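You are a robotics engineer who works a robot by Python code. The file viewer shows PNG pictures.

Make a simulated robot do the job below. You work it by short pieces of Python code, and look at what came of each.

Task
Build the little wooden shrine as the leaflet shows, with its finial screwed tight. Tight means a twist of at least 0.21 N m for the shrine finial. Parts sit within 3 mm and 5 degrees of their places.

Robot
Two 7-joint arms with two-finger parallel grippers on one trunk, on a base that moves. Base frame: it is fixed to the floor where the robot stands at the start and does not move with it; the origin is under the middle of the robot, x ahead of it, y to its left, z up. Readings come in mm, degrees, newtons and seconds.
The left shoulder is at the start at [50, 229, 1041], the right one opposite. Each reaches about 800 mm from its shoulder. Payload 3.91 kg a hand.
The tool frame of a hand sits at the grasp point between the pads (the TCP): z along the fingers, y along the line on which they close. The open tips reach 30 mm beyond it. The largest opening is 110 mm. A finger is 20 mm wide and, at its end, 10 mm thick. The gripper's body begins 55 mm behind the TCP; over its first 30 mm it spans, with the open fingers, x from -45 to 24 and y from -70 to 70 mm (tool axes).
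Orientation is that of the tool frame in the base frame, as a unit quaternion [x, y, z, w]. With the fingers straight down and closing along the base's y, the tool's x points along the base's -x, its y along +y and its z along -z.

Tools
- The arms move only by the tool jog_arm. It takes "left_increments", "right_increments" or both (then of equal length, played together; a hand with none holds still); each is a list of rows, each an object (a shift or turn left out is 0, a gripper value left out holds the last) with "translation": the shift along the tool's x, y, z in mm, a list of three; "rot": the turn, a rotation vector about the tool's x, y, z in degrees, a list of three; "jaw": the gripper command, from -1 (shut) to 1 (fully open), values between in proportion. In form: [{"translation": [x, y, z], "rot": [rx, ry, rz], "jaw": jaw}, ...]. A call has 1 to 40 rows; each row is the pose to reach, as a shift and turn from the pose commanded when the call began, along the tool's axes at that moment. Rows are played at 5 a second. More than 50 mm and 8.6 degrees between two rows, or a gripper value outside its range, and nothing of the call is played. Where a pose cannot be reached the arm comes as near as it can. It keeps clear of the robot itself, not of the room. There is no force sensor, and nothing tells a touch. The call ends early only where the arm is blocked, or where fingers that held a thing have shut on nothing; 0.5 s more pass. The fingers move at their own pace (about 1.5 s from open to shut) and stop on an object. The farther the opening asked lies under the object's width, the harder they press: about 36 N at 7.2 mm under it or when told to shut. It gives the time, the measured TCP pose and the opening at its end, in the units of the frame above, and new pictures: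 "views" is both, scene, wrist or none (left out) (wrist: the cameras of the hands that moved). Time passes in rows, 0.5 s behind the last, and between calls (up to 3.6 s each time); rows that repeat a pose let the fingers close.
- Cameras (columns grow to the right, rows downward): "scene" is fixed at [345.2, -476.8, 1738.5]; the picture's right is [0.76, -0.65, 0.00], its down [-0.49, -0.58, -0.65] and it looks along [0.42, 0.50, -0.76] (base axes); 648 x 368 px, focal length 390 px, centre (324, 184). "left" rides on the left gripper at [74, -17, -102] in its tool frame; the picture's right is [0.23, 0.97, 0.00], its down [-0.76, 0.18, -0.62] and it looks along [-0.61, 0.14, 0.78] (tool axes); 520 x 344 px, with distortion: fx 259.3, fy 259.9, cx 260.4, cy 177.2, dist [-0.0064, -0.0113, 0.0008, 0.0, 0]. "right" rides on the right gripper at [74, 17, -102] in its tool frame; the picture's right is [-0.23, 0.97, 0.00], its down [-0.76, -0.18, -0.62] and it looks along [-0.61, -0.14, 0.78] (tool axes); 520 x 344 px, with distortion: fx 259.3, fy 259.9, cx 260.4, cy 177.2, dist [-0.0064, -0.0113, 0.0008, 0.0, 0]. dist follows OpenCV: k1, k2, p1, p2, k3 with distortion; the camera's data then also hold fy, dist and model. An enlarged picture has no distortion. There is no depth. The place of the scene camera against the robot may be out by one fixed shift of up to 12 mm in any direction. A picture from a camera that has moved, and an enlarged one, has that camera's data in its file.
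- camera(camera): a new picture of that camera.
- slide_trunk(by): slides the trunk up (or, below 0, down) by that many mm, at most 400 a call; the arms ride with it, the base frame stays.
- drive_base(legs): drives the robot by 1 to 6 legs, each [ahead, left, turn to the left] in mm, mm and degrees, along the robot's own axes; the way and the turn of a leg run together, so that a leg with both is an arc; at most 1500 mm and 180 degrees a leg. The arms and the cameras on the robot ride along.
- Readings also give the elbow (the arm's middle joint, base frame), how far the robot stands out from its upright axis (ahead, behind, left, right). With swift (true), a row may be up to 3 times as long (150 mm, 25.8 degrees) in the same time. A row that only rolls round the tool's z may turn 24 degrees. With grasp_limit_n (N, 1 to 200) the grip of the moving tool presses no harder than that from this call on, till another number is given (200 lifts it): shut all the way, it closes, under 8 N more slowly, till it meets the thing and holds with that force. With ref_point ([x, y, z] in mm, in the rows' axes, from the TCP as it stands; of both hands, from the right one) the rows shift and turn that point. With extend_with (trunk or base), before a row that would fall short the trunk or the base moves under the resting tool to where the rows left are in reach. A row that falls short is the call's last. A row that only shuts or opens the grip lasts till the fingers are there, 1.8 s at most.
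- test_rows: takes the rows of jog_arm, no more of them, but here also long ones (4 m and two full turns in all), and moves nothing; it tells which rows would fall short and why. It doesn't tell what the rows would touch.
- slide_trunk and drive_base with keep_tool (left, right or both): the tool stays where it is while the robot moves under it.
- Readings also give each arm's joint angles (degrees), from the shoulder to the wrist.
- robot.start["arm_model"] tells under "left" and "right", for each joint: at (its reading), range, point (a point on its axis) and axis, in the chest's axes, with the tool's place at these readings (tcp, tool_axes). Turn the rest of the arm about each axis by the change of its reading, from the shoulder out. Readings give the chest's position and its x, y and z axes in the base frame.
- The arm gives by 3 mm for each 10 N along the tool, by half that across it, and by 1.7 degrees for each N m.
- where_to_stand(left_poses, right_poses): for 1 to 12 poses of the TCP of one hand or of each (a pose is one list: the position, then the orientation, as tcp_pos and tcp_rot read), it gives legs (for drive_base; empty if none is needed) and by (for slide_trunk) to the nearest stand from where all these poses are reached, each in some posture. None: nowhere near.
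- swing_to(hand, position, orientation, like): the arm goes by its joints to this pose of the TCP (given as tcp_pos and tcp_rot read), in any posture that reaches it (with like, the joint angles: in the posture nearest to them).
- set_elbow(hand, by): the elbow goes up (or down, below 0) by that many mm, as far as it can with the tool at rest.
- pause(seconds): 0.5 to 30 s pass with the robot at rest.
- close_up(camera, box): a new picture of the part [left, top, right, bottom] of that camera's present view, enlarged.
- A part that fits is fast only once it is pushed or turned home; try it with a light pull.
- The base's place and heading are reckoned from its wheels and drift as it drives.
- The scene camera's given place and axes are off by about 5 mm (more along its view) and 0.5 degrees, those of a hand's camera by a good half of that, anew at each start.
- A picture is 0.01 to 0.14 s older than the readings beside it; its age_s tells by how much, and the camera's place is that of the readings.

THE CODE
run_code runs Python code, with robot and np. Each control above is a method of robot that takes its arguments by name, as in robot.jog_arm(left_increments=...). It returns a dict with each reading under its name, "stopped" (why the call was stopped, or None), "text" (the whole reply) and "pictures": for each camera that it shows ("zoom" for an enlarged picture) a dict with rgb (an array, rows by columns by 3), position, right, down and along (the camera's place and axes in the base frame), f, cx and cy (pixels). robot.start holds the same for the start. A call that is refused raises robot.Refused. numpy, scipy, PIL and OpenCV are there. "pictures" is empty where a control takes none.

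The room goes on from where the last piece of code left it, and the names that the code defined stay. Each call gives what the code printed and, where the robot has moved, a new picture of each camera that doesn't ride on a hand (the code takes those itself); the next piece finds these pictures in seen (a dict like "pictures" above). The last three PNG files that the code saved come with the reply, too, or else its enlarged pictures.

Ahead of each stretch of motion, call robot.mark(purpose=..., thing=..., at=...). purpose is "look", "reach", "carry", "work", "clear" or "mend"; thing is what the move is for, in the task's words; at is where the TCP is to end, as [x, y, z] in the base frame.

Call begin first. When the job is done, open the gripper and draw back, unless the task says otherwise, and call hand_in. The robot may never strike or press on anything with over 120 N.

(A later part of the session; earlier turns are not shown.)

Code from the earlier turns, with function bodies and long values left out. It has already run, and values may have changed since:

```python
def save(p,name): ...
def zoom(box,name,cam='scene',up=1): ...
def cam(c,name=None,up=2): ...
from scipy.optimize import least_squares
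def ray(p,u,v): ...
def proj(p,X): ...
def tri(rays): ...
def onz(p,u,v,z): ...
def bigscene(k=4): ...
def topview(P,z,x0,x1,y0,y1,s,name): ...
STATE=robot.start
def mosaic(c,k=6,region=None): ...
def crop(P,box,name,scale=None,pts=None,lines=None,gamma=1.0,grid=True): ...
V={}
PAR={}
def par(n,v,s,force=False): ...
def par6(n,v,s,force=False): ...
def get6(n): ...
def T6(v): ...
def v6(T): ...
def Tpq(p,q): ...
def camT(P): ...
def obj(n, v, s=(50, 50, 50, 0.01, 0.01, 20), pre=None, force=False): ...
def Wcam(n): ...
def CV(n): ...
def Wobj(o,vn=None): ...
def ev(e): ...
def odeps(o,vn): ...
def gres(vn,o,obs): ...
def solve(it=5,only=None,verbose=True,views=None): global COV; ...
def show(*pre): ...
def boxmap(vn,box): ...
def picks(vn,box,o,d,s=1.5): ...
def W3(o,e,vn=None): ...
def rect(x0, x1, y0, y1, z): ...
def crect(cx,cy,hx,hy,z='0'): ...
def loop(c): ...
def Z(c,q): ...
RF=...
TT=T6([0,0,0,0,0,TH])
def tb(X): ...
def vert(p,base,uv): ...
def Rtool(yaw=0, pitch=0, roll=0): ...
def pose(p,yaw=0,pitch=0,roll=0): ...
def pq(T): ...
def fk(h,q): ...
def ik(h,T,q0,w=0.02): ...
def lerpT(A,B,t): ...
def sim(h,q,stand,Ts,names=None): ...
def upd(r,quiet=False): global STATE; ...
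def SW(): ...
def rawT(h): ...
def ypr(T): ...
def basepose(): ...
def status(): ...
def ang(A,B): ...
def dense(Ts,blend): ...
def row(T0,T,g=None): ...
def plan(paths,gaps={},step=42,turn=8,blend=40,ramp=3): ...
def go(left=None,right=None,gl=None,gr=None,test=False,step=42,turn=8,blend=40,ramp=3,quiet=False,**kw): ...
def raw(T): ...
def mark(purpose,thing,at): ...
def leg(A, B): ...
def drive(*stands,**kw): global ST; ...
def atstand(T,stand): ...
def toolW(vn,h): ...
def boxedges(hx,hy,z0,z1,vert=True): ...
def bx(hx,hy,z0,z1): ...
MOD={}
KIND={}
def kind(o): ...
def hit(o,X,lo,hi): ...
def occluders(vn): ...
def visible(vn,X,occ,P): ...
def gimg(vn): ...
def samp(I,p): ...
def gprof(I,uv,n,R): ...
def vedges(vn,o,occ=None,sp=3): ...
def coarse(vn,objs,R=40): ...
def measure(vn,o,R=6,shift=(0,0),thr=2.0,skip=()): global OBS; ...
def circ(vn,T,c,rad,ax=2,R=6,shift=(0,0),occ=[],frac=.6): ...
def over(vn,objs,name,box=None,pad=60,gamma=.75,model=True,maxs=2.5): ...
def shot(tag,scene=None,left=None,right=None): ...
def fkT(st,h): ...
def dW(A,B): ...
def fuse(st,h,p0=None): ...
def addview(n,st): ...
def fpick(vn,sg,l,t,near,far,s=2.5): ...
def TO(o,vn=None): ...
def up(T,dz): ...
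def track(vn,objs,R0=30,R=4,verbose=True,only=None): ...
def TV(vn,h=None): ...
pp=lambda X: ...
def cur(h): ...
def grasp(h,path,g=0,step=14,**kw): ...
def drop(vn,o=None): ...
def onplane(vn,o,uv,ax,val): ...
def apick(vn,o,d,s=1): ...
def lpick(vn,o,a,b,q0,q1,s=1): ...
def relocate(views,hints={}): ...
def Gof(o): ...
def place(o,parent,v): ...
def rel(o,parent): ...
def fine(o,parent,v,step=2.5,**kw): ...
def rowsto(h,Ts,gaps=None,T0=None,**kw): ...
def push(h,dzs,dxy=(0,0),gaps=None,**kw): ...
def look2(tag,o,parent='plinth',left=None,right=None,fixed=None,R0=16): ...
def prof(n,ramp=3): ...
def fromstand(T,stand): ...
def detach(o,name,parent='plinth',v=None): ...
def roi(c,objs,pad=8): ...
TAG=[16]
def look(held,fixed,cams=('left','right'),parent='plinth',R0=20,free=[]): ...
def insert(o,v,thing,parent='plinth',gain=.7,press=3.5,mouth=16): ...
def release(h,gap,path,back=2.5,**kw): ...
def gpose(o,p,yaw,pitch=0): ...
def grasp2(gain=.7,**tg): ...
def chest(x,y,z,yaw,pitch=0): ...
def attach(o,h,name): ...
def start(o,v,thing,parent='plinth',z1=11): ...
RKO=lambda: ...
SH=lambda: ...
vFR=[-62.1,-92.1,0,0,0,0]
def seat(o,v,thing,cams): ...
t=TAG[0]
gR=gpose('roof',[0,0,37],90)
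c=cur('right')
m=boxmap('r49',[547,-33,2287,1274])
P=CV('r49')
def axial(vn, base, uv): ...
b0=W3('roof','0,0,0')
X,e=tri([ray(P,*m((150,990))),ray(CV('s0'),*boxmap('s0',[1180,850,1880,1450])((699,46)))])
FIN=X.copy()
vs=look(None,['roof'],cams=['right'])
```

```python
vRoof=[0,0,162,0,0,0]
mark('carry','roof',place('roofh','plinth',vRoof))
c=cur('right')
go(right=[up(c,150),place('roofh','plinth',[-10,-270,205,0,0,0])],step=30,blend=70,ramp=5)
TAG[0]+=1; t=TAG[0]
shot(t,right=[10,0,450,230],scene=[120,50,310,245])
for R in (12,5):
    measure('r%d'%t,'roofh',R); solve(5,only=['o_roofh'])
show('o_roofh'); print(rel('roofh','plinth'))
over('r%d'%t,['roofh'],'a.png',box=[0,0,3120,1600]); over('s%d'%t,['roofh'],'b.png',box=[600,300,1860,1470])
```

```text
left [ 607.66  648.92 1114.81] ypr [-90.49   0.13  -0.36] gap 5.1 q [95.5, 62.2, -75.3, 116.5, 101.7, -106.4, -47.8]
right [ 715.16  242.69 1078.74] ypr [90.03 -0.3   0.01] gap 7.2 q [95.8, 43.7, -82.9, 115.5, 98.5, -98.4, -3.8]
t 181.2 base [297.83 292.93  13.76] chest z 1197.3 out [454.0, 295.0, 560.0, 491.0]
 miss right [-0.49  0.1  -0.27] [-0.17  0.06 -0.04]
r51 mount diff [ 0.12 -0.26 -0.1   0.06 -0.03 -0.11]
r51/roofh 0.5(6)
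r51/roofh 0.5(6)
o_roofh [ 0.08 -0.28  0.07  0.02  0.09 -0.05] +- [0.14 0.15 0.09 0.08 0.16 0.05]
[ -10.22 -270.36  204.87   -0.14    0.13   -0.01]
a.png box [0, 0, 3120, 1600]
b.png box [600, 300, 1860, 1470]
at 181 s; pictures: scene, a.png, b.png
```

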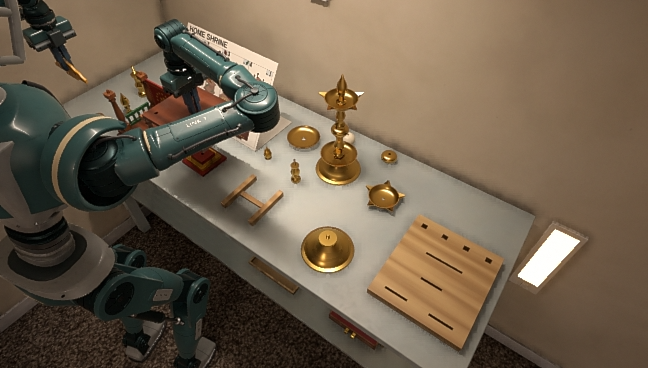

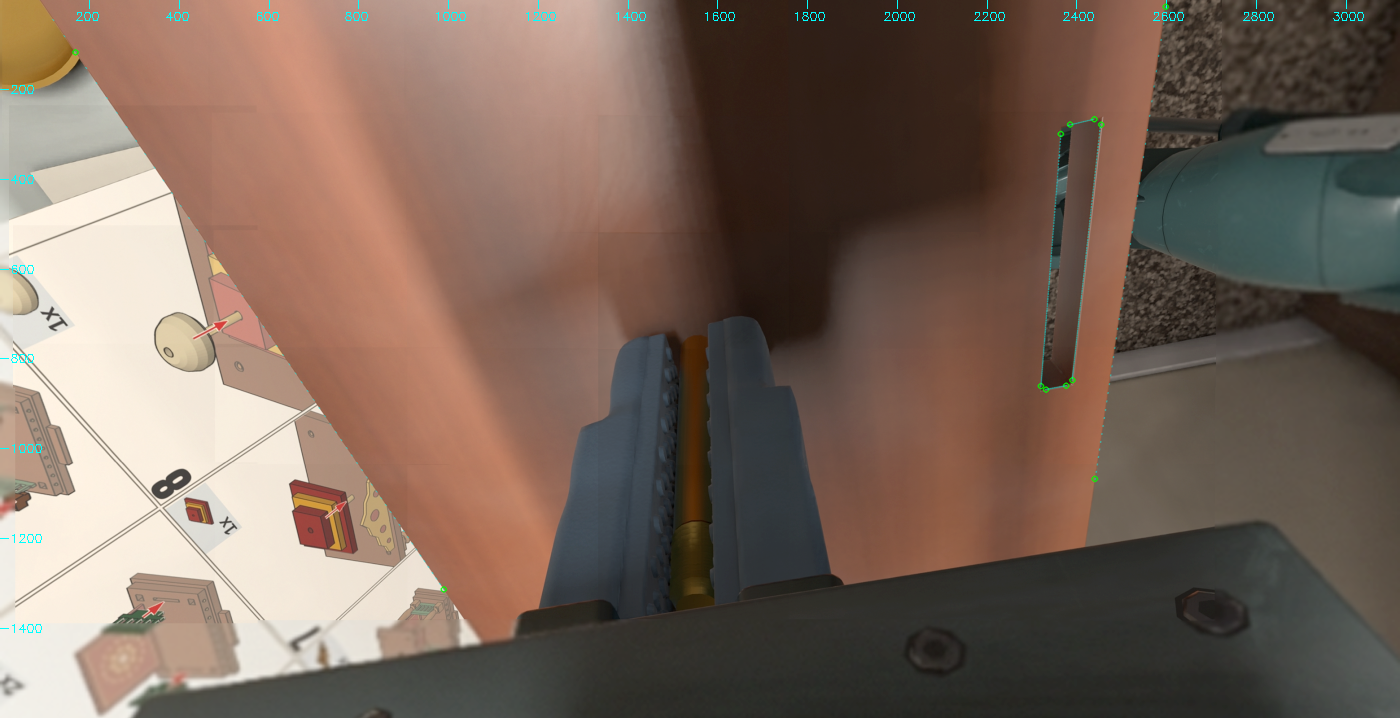

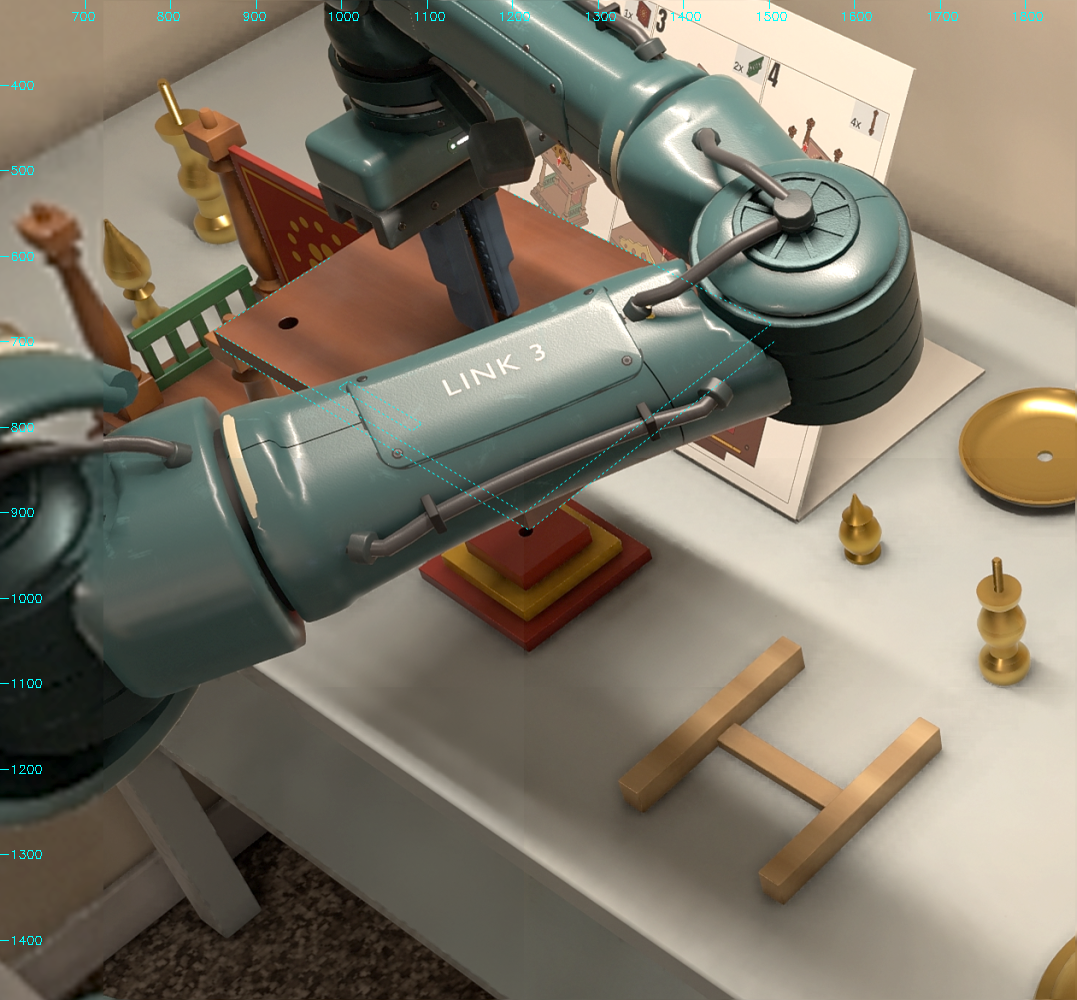

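```python
go(right=[place('roofh','plinth',[0,-10,200,0,0,0]),place('roofh','plinth',[0,0,180,0,0,0])],step=30,blend=25,ramp=5)
vs=look('roofh',SH(),cams=['left','right'])
print(vs)
over(vs[0],SH()+['roofh'],'a.png')
t=TAG[0]; shot(t,scene=[90,50,200,150]); V['s%d'%t]['mate']=V[vs[0]]['mate']
over('s%d'%t,SH()+['roofh'],'b.png')
```

```text
left [ 607.85  649.19 1114.81] ypr [-90.47   0.13  -0.36] gap 5.1 q [95.3, 62.3, -75.4, 116.6, 101.5, -106.2, -47.8]
right [ 724.26  513.15 1055.1 ] ypr [90.   -0.12 -0.38] gap 7.2 q [94.0, -7.3, -86.6, 64.4, 91.9, -94.4, -4.5]
t 184.7 base [297.83 292.93  13.76] chest z 1199.7 out [527.0, 295.0, 561.0, 295.0]
 miss right [-0.64  0.24  1.13] [ 0.03 -0.25 -0.11]
l52 mount diff [-0.37  0.14 -0.2  -0.01 -0.   -0.03]
r52 mount diff [ 0.06 -0.59 -0.06  0.02  0.01 -0.05]
l52 shift [ 2. -4.] {'plinth': 3, 'panelA': 4, 'railA': 5, 'railB': 0, 'pBL': 5, 'pFL': 4, 'pBR': 0, 'pFR': 0}
r52 shift [0. 0.] {'plinth': 0, 'panelA': 0, 'railA': 0, 'railB': 0, 'pBL': 0, 'pFL': 0, 'pBR': 0, 'pFR': 0}
l52/plinth 0.8(3); l52/panelA 0.2(4); l52/railA 0.8(5); l52/pBL 1.6(5); l52/pFL 0.9(4); l52/roofh 0.4(5); r52/roofh 0.6(6)
rel roofh [ -0.29   1.31 180.9    0.02  -0.37  -0.04]  in hand [-0.   -0.13  0.   -0.01 -0.02 -0.05]
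['l52', 'r52']
a.png box [1669, 366, 2939, 1492]
b.png box [486, 303, 1256, 959]
at 185 s; pictures: scene, a.png, b.png
```

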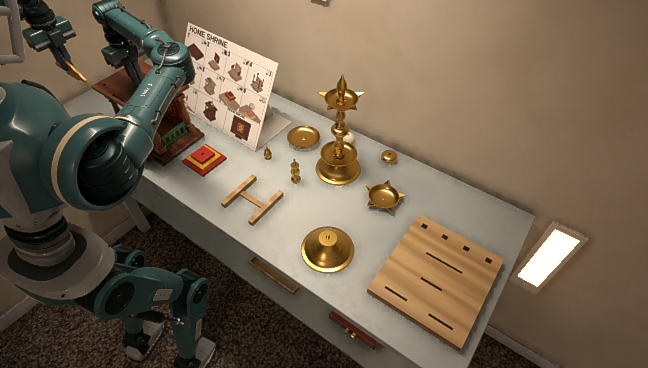

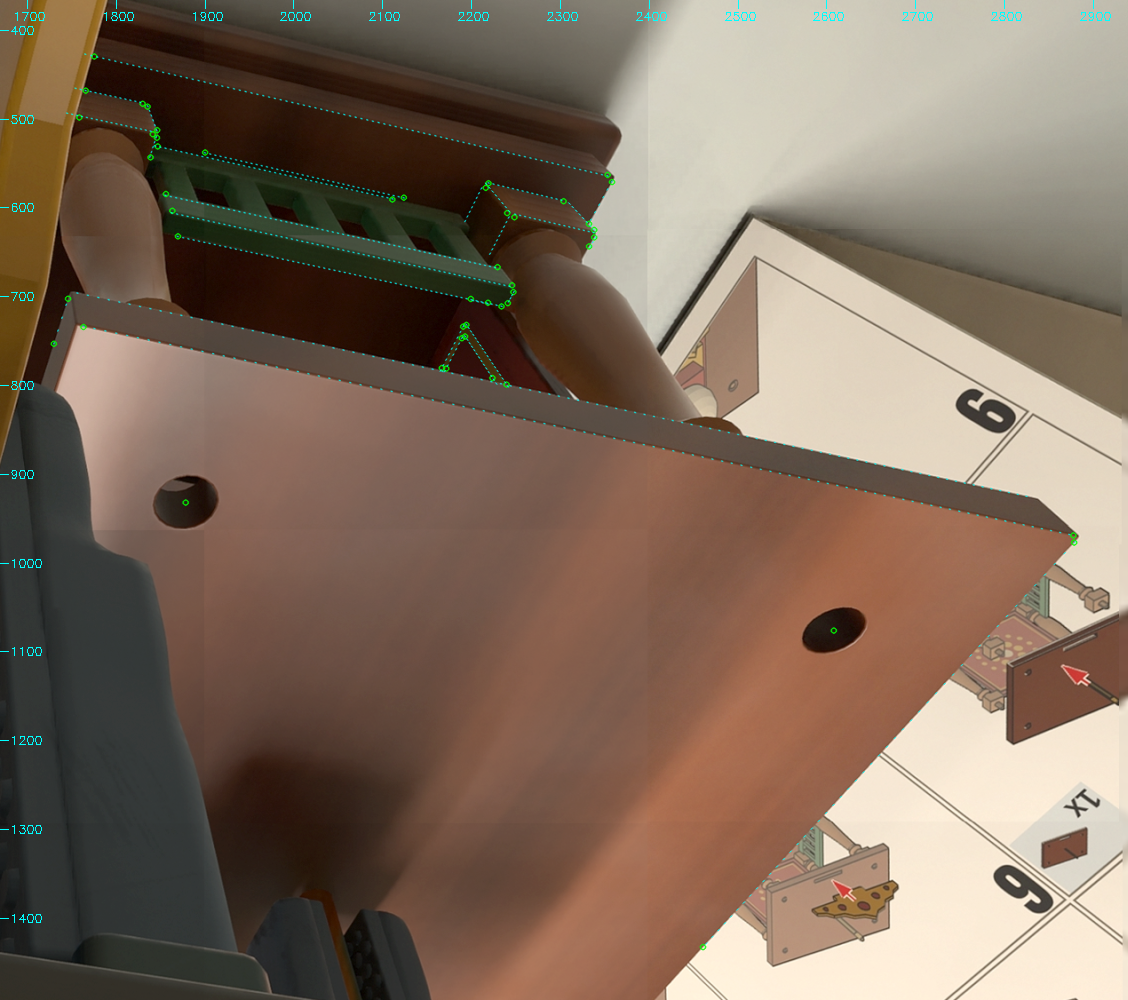

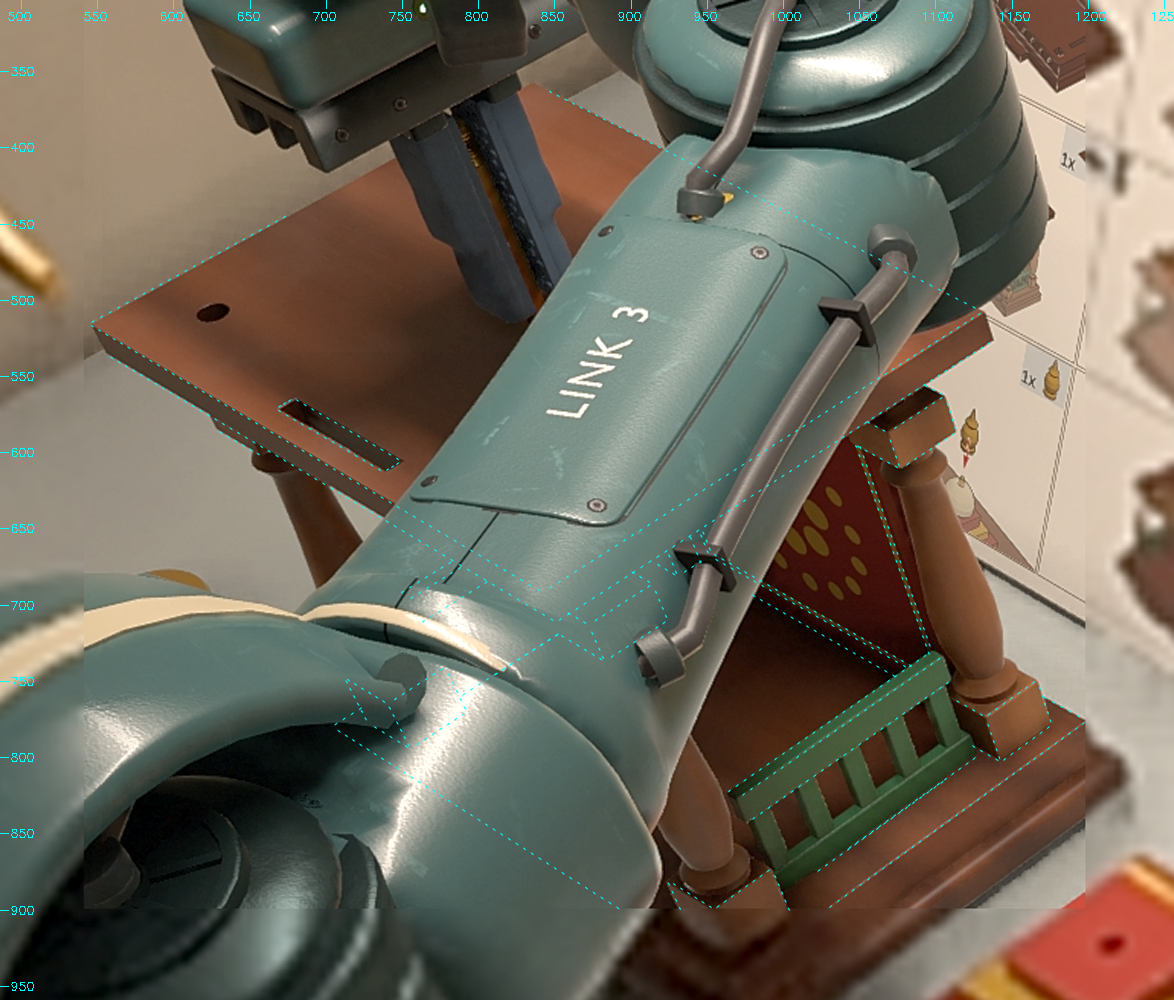

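```python
m=boxmap('s52',[486,303,1256,959])
HID=[[m(q) for q in ((200,0),(1060,0),(1060,260),(890,350),(690,750),(670,1000),(0,1000),(0,570),(310,590),(560,260),(440,330))]]
V['s52']['hide']=HID
measure('s52','roofh',4); solve(6,only=['v_l52.','v_r52.','o_roofh.']); print(rel('roofh','plinth'))
start('roofh',vRoof,'roof',z1=7)
def lookroof():
    TAG[0]+=1; t=TAG[0]; shot(t,left=[280,60,490,250],right=[10,0,450,230],scene=[90,50,200,110]); V['s%d'%t]['hide']=HID
    track('l%d'%t,SH(),10)
    for R in (8,4):
        for c in 'lrs': measure(c+str(t),'roofh',R if c!='s' else 4)
        solve(6,only=['v_l%d.'%t,'v_r%d.'%t,'o_roofh.'],verbose=[c+str(t) for c in 'lrs'] if R==4 else False)
    print(rel('roofh','plinth')); over('l%d'%t,SH()+['roofh'],'a.png')
lookroof()
```

```text
r51/roofh 0.7(6); l52/plinth 0.8(3); l52/panelA 0.2(4); l52/railA 0.8(5); l52/pBL 1.6(5); l52/pFL 1.1(4); l52/roofh 0.5(5); r52/roofh 0.6(6); s52/roofh 0.7(10)
[  0.25   1.1  180.62   0.    -0.35   0.01]
 miss right [-0.75  0.23  0.88  0.01 -0.08 -0.03] gap 7.2 t 186.5
l53 mount diff [-0.37  0.14 -0.21 -0.01 -0.   -0.03]
r53 mount diff [ 0.34 -0.34  0.18  0.07  0.05 -0.  ]
l53 shift [ 0. -4.] {'plinth': 2, 'panelA': 4, 'railA': 5, 'railB': 0, 'pBL': 5, 'pFL': 4, 'pBR': 0, 'pFR': 0}
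l53/plinth 1.2(2); l53/panelA 0.2(4); l53/railA 0.8(5); l53/pBL 1.5(5); l53/pFL 1.1(4); l53/roofh 1.0(6); r53/roofh 0.6(6); s53/roofh 0.7(8)
[ -0.3    0.67 168.82  -0.03  -0.25   0.  ]
a.png box [1649, 366, 2885, 1482]
at 186 s; pictures: scene, a.png
```

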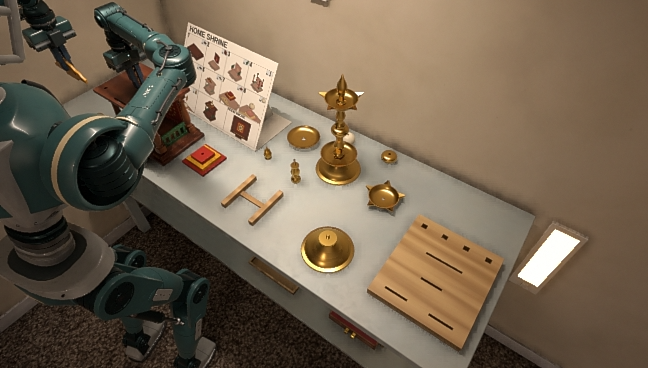

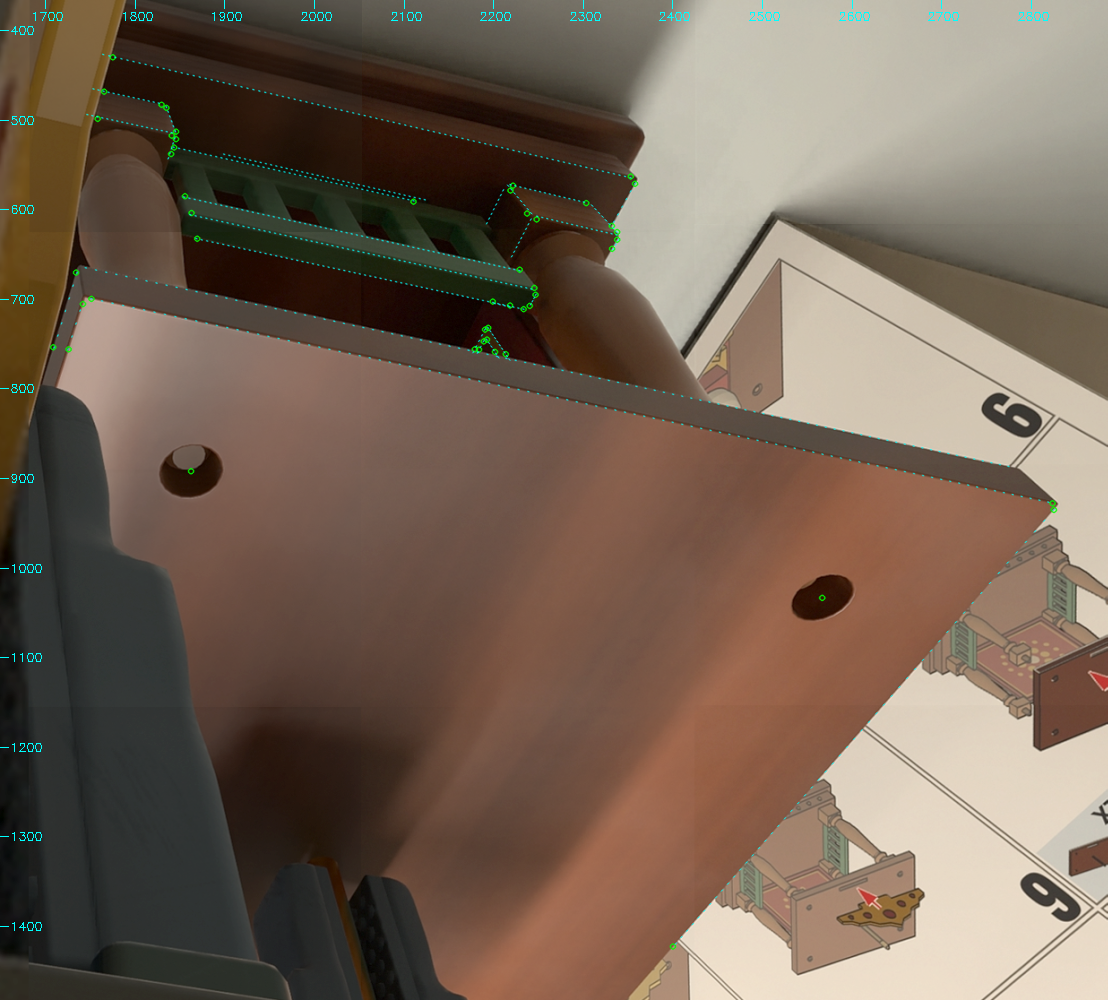

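```python
insert('roofh',vRoof,'roof',gain=.4,mouth=8,press=3)
lookroof()
```

```text
miss right [-0.   -0.73  2.56 -0.02  0.23 -0.04] gap 7.2 t 187.7
l54 mount diff [-0.34 -0.01  0.04 -0.06 -0.   -0.  ]
r54 mount diff [-0.01 -0.13  0.09  0.01 -0.01  0.  ]
l54 shift [ 0. -4.] {'plinth': 2, 'panelA': 2, 'railA': 5, 'railB': 0, 'pBL': 5, 'pFL': 4, 'pBR': 0, 'pFR': 0}
l54/plinth 1.3(2); l54/panelA 0.2(2); l54/railA 0.8(5); l54/pBL 1.1(5); l54/pFL 1.1(4); l54/roofh 1.9(6); r54/roofh 0.6(6); s54/roofh 0.7(9)
[ -0.13  -0.   162.05  -0.03   0.03   0.02]
a.png box [1643, 365, 2854, 1475]
at 188 s; pictures: scene, a.png
```

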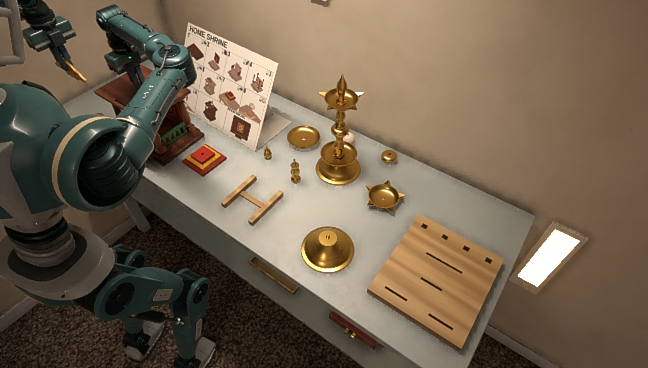

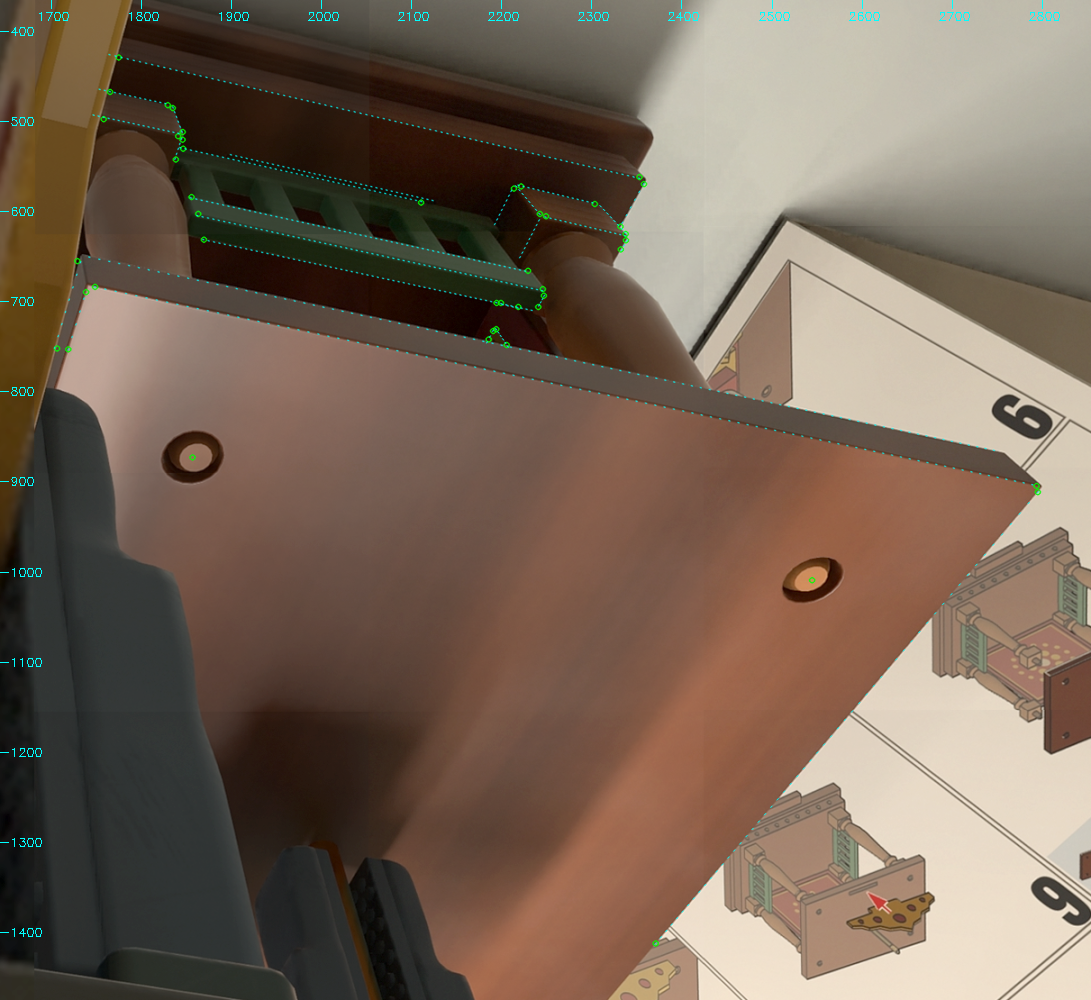

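```python
detach('roofh','roofA',v=[0,0,162,0,0,0])
gT=gpose('tier',[0,0,50],90); print(v6(TO('tier')))
mark('reach','stepped tier',gT)
c=cur('right')
release('right',40,[up(c,88),up(gT,250),up(gT,32)],blend=[25,45],gap2=78)
par('vl',8,1)
MOD['crest']['e']=MOD['crest']['e'][:-4]+loop(crect(0,0,'tt','vw','-vl')); MOD['crest']['b'][-1]=bx('tt','vw','-vl',0)
picks('s45',[269,316,591,563],'cresth',{'-tt,-vw,-vl':(819,681),'-tt,vw,-vl':(544,512)},1)
picks('l45',[1503,-44,1919,948],'cresth',{'-tt,vw,-vl':(127,513)},1)
for R in(7,4):
    measure('l45','cresth',R); measure('s45','cresth',3); solve(6,only=['o_cresth','vl','vw'],verbose=R==4)
show('o_cresth','vl vw cx cl cw')
vC=[-PAR['cx'],0,0,0,0,0]
mark('carry','crest',place('cresth','roofA',vC))
go(left=[place('cresth','roofA',[vC[0]-2,8,48,0,0,0]),place('cresth','roofA',[vC[0],0,17,0,0,0])],step=30,blend=30)
vs=look('cresth',['roofA','plinth'],cams=['left'],parent='roofA')
over(vs[0],['roofA','cresth','plinth'],'a.png')
```

```text
[733.21 304.93 802.42   0.     0.    -2.33]
left [ 607.39  649.13 1114.85] ypr [-90.39   0.11  -0.36] gap 5.1 q [95.3, 62.3, -75.4, 116.7, 101.5, -106.2, -47.8]
right [732.47 304.76 881.58] ypr [87.71  0.22  0.15] gap 78.1 q [75.7, 31.0, -95.7, 101.4, 75.3, -79.5, -1.7]
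t 192.2 base [297.83 292.93  13.76] chest z 1199.3 out [485.0, 295.0, 561.0, 431.0]
 miss [-0.75 -0.17 -2.84  0.23  0.14  0.04]
s45/cresth 1.1(9); l45/cresth 0.6(14)
o_cresth [-0.04 -0.02  0.18 -0.03 -0.57  0.22] +- [0.08 0.2  0.15 0.25 0.17 0.1 ]
vl=8.16(0.32) vw=28.11(0.22) cx=78.14(0.00) cl=28.55(0.00) cw=3.42(0.00)
left [ 646.52  511.06 1063.86] ypr [-89.89  -0.31  -0.12] gap 5.1 q [91.4, 38.7, -81.1, 115.1, 95.1, -98.6, -26.8]
right [732.57 304.83 881.61] ypr [87.71  0.22  0.15] gap 78.1 q [75.7, 31.0, -95.7, 101.4, 75.3, -79.5, -1.7]
t 194.4 base [297.83 292.93  13.76] chest z 1199.5 out [485.0, 295.0, 469.0, 431.0]
 miss left [-0.66 -1.94  0.25] [0.12 0.04 0.08]
l55 mount diff [ 0.13  0.2   0.02 -0.06 -0.01  0.07]
l55 shift [-16.   8.] {'roofA': 6, 'plinth': 1}
l55/roofA 0.9(6); l55/plinth 1.9(1); l55/cresth 0.4(12)
rel cresth [-77.34  -1.7   16.36   0.17  -0.15  -0.05]  in hand [-0.04 -0.01  0.19 -0.04 -0.52  0.19]
a.png box [1409, -44, 3160, 1488]
at 194 s; pictures: scene, a.png
```

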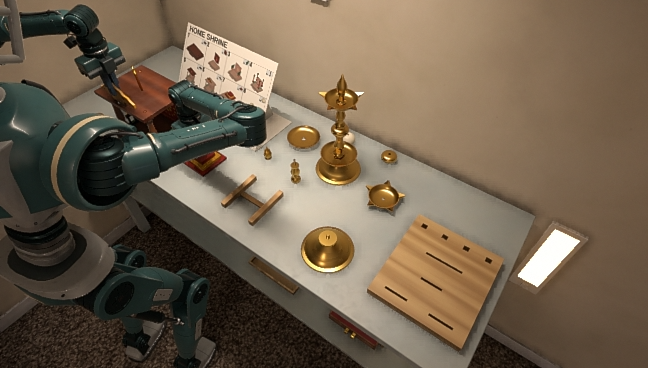

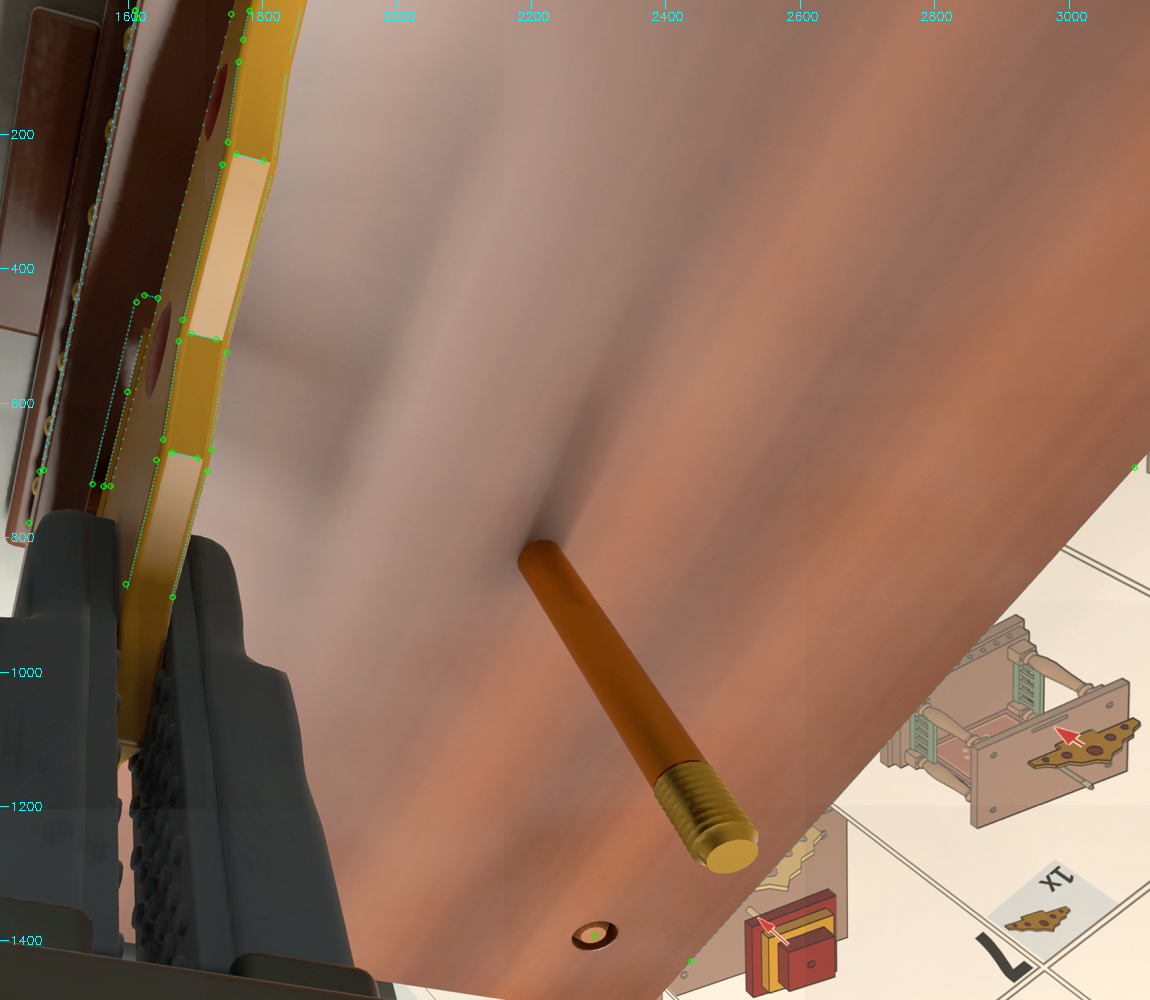

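```python
MOD['roof']['c']=[(c,5.2,2) for c in RF['holes']]+[('0,0,rh',3,2)]
start('cresth',vC,'crest',parent='roofA',z1=6.5)
vs=look('cresth',['roofA'],cams=['left'],parent='roofA')
assert rel('cresth','roofA')[2]<8
insert('cresth',vC,'crest',parent='roofA',gain=.4,mouth=8,press=2.2)
vs=look('cresth',['roofA'],cams=['left'],parent='roofA')
over(vs[0],['roofA','cresth','plinth'],'a.png')
crop(V['l55'],[2350,1100,2580,1330],'b.png')
```

```text
miss left [ 0.55 -0.68  0.54  0.1   0.13  0.06] gap 5.1 t 195.7
l56 mount diff [ 0.35 -0.27 -0.06 -0.09  0.02  0.1 ]
l56 shift [4. 4.] {'roofA': 5}
l56/roofA 0.4(5); l56/cresth 0.5(12)
rel cresth [-77.84  -0.25   6.68   0.21   0.09  -0.04]  in hand [-0.04  0.01  0.2  -0.03 -0.45  0.19]
 miss left [-0.71 -0.02  1.43 -0.17  0.    0.07] gap 5.1 t 196.9
l57 mount diff [ 0.22 -0.08 -0.17 -0.02  0.01  0.09]
l57 shift [-8.  0.] {'roofA': 4}
l57/roofA 0.5(4); l57/cresth 0.5(11)
rel cresth [-77.96  -0.16  -0.72   0.02   0.03  -0.06]  in hand [-0.04  0.02  0.22 -0.02 -0.41  0.19]
a.png box [1417, -44, 3160, 1424]
at 197 s; pictures: scene, a.png, b.png
```

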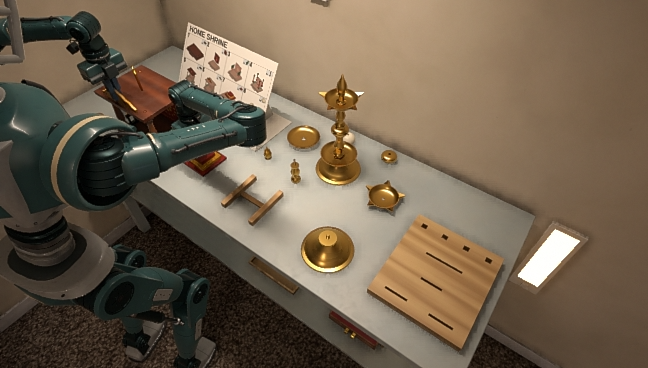

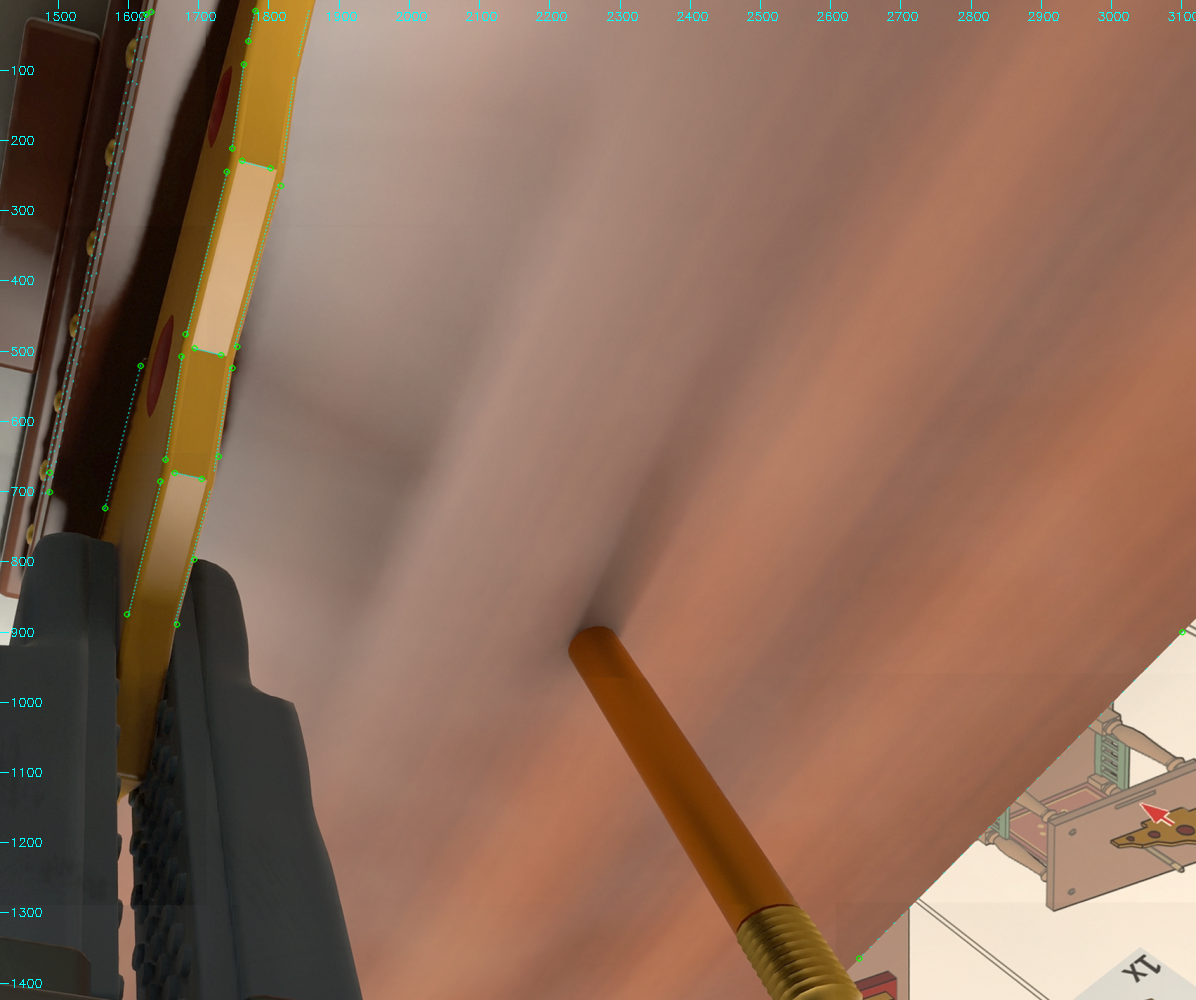

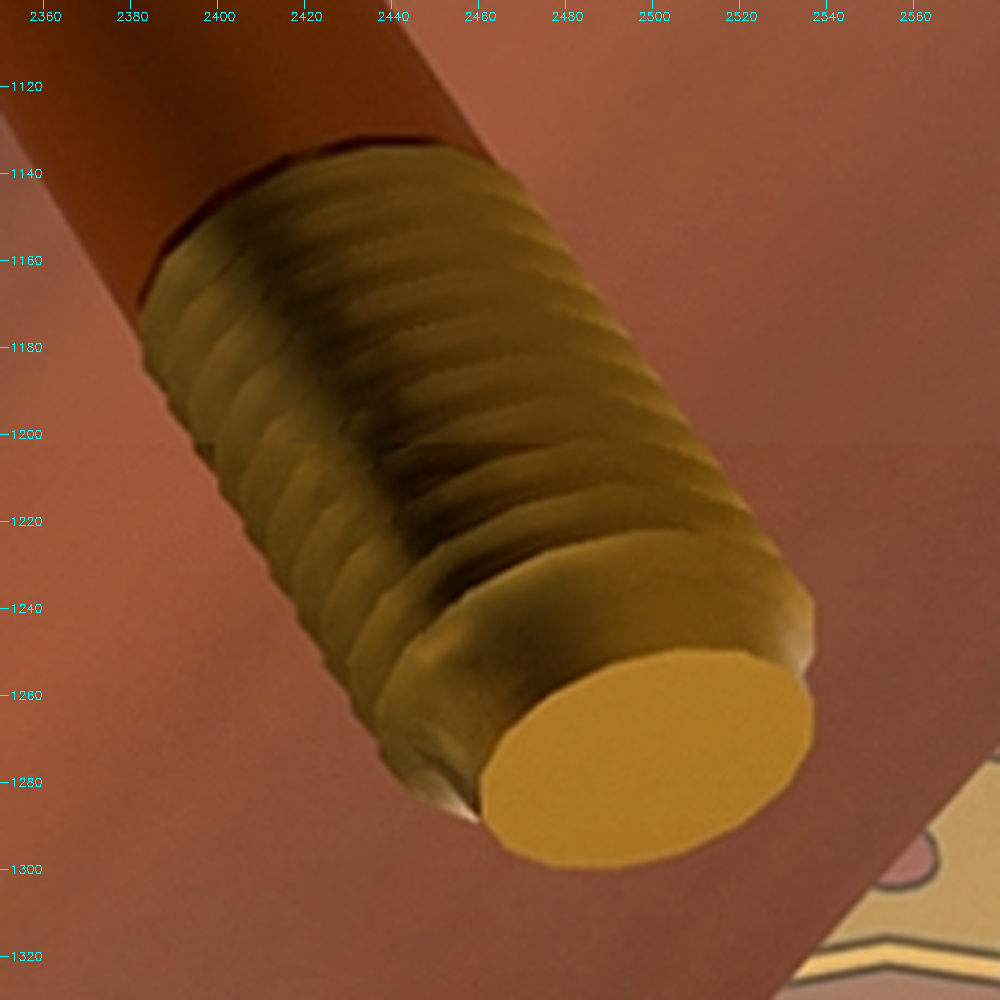

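```python
TAG[0]+=1; t=TAG[0]; shot(t,scene=[[295,65,403,126],[295,124,403,190]]); SL='s%d'%t
crop(V[SL],[2020,760,2160,890],'a.png',gamma=1.2)
crop(V['r45'],[0,0,240,340],'b.png')
crop(V[SL],[1850,420,2250,1130],'c.png',gamma=.7)
print(tb(onz(CV('s0'),1070*3,432*3,802.4)))
r40=CV('r40')
def u2(vn,q):
    oo,dd=ray(V[vn]['p0'],q[0]/2,q[1]/2); P=dict(V[vn]['p0']); P.update(f=V[vn]['f'],fy=V[vn]['f'],cx=V[vn]['cx'],cy=V[vn]['cy'],dist=None); return proj(P,oo+100*dd)
print('table back',tb(onz(CV('r29'),*u2('r29',(33,301)),802.4)),'skirting foot',tb(onz(CV('r29'),*u2('r29',(275,0)),0)),tb(onz(CV('r29'),*u2('r29',(327,103)),0)))
```

```text
[1145.11 -654.2   802.4 ]
table back [1142.84 -655.8   802.4 ] skirting foot [1145.35 -805.39    0.  ] [1151.61 -617.1     0.  ]
at 197 s; pictures: a.png, b.png, c.png
```

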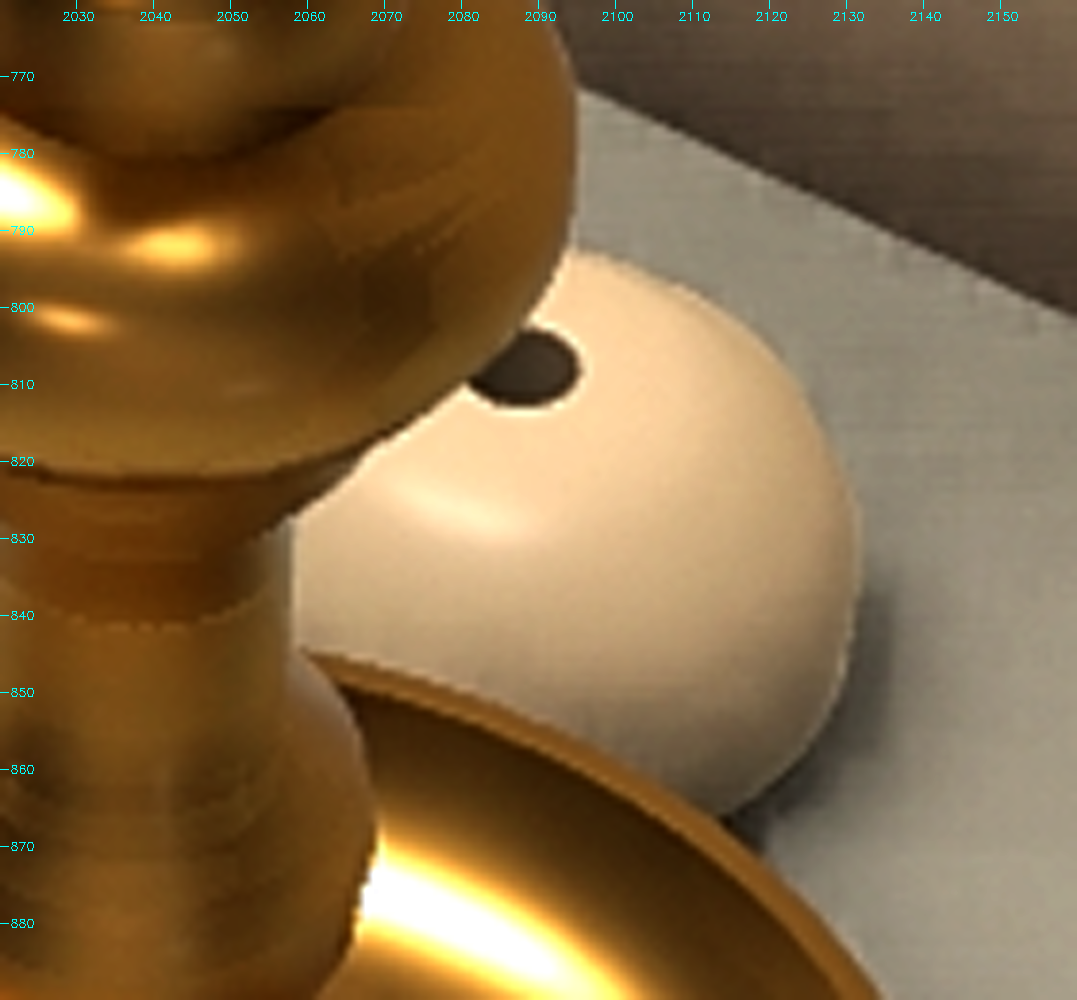

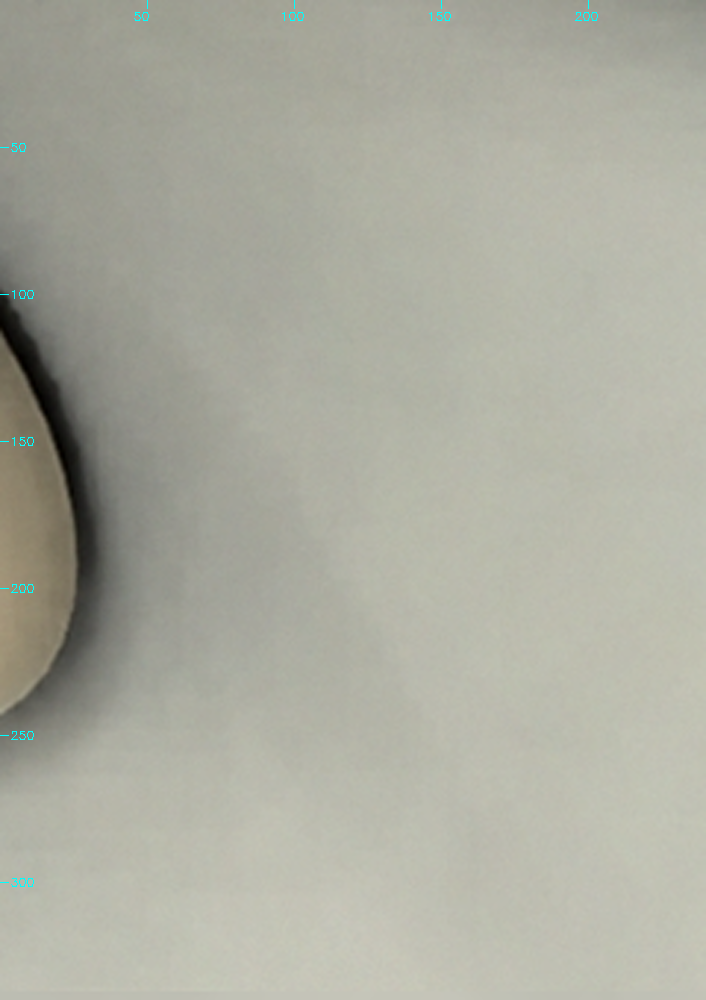

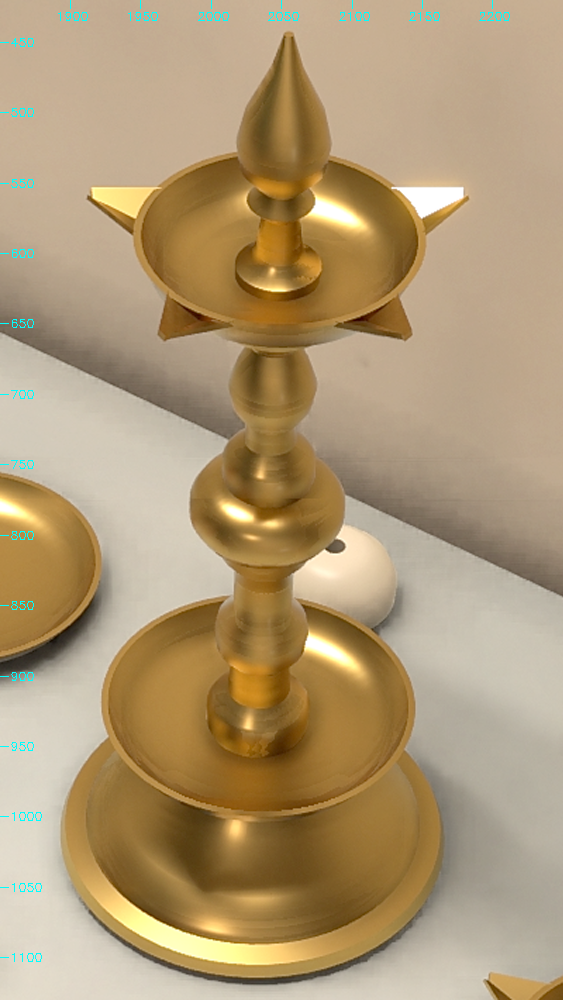

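```python
ZT=802.4; s=CV(SL); m=boxmap(SL,[1850,420,2250,1130])
lampW=onz(s,*m((252,836)),ZT+4); LAMP=tb(lampW); print('lamp',LAMP)
print([axial(SL,lampW,m(q)) for q in ((62,836),(443,836),(102,705),(415,705),(190,510),(345,510),(133,238),(426,238),(289,32))])
zr=lampW[2]+axial(SL,lampW,m((133,238)))[0]
SPK=[tb(onz(s,*m(q),zr)) for q in ((88,192),(468,192),(160,336),(410,336))]; print(np.array(SPK),[np.hypot(*(p-LAMP)[:2]) for p in SPK])
m=boxmap(SL,[2020,760,2160,890]); m2=boxmap('r45',[0,0,240,340])
DR=[ray(s,*m(q)) for q in ((600,254),(700,292),(780,352),(830,440),(860,530),(856,620),(836,700),(790,770),(730,814))]+[ray(CV('r45'),*m2(q)) for q in ((2,332),(40,405),(68,490),(77,570),(66,635),(40,683),(3,712))]
HR=[ray(s,*m((523,368)))]
def dres(p):
    x,y,R,z0,h=p; out=[]; S=np.array([1/R,1/R,1/h]); c=np.array([x,y,ZT+z0])
    for o,d in DR: oo=(o-c)*S; dd=d*S; dd/=np.linalg.norm(dd); out.append((np.linalg.norm(np.cross(oo,dd))-1)*R)
    for o,d in HR: out+=list(np.cross(c+[0,0,h*np.sqrt(1-(4.7/R)**2)]-o,d))
    return np.array(out)
r=least_squares(dres,[*(TT@[1090,-27,0,1])[:2],25,10,22]); DOME=r.x; print(tb([*r.x[:2],ZT]),r.x[2:],r.fun)
DISH=tb(onz(CV('s0'),*boxmap('s0',[1650,400,2450,1150])((230,578)),ZT+2)); print(DISH)
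```

```text
lamp [958.21 -77.12 806.4 ]
[(np.float64(1.8), np.float64(73.05)), (np.float64(11.5), np.float64(-72.72)), (np.float64(71.2), np.float64(57.51)), (np.float64(78.3), np.float64(-57.31)), (np.float64(165.4), np.float64(26.77)), (np.float64(168.4), np.float64(-26.8)), (np.float64(281.0), np.float64(47.04)), (np.float64(285.5), np.float64(-46.36)), (np.float64(357.5), np.float64(0.24))]
[[ 942.17  -12.8  1087.4 ]
 [1014.57 -112.79 1087.4 ]
 [ 895.84  -74.17 1087.4 ]
 [ 941.31 -137.04 1087.4 ]] [np.float64(66.28581516680984), np.float64(66.69992497953555), np.float64(62.44573006553087), np.float64(62.26067024440344)]
[1091.61  -26.18  802.4 ] [26.91  8.39 20.76] [ 0.27  0.36  0.41 -0.44 -0.27 -0.38  0.18  0.37 -0.13 -0.04 -0.09 -0.05  0.12  0.22  0.14 -0.34 -0.45  0.31 -0.11]
[1007.49  101.46  804.4 ]
at 197 s; pictures: none, as the robot has not moved
```

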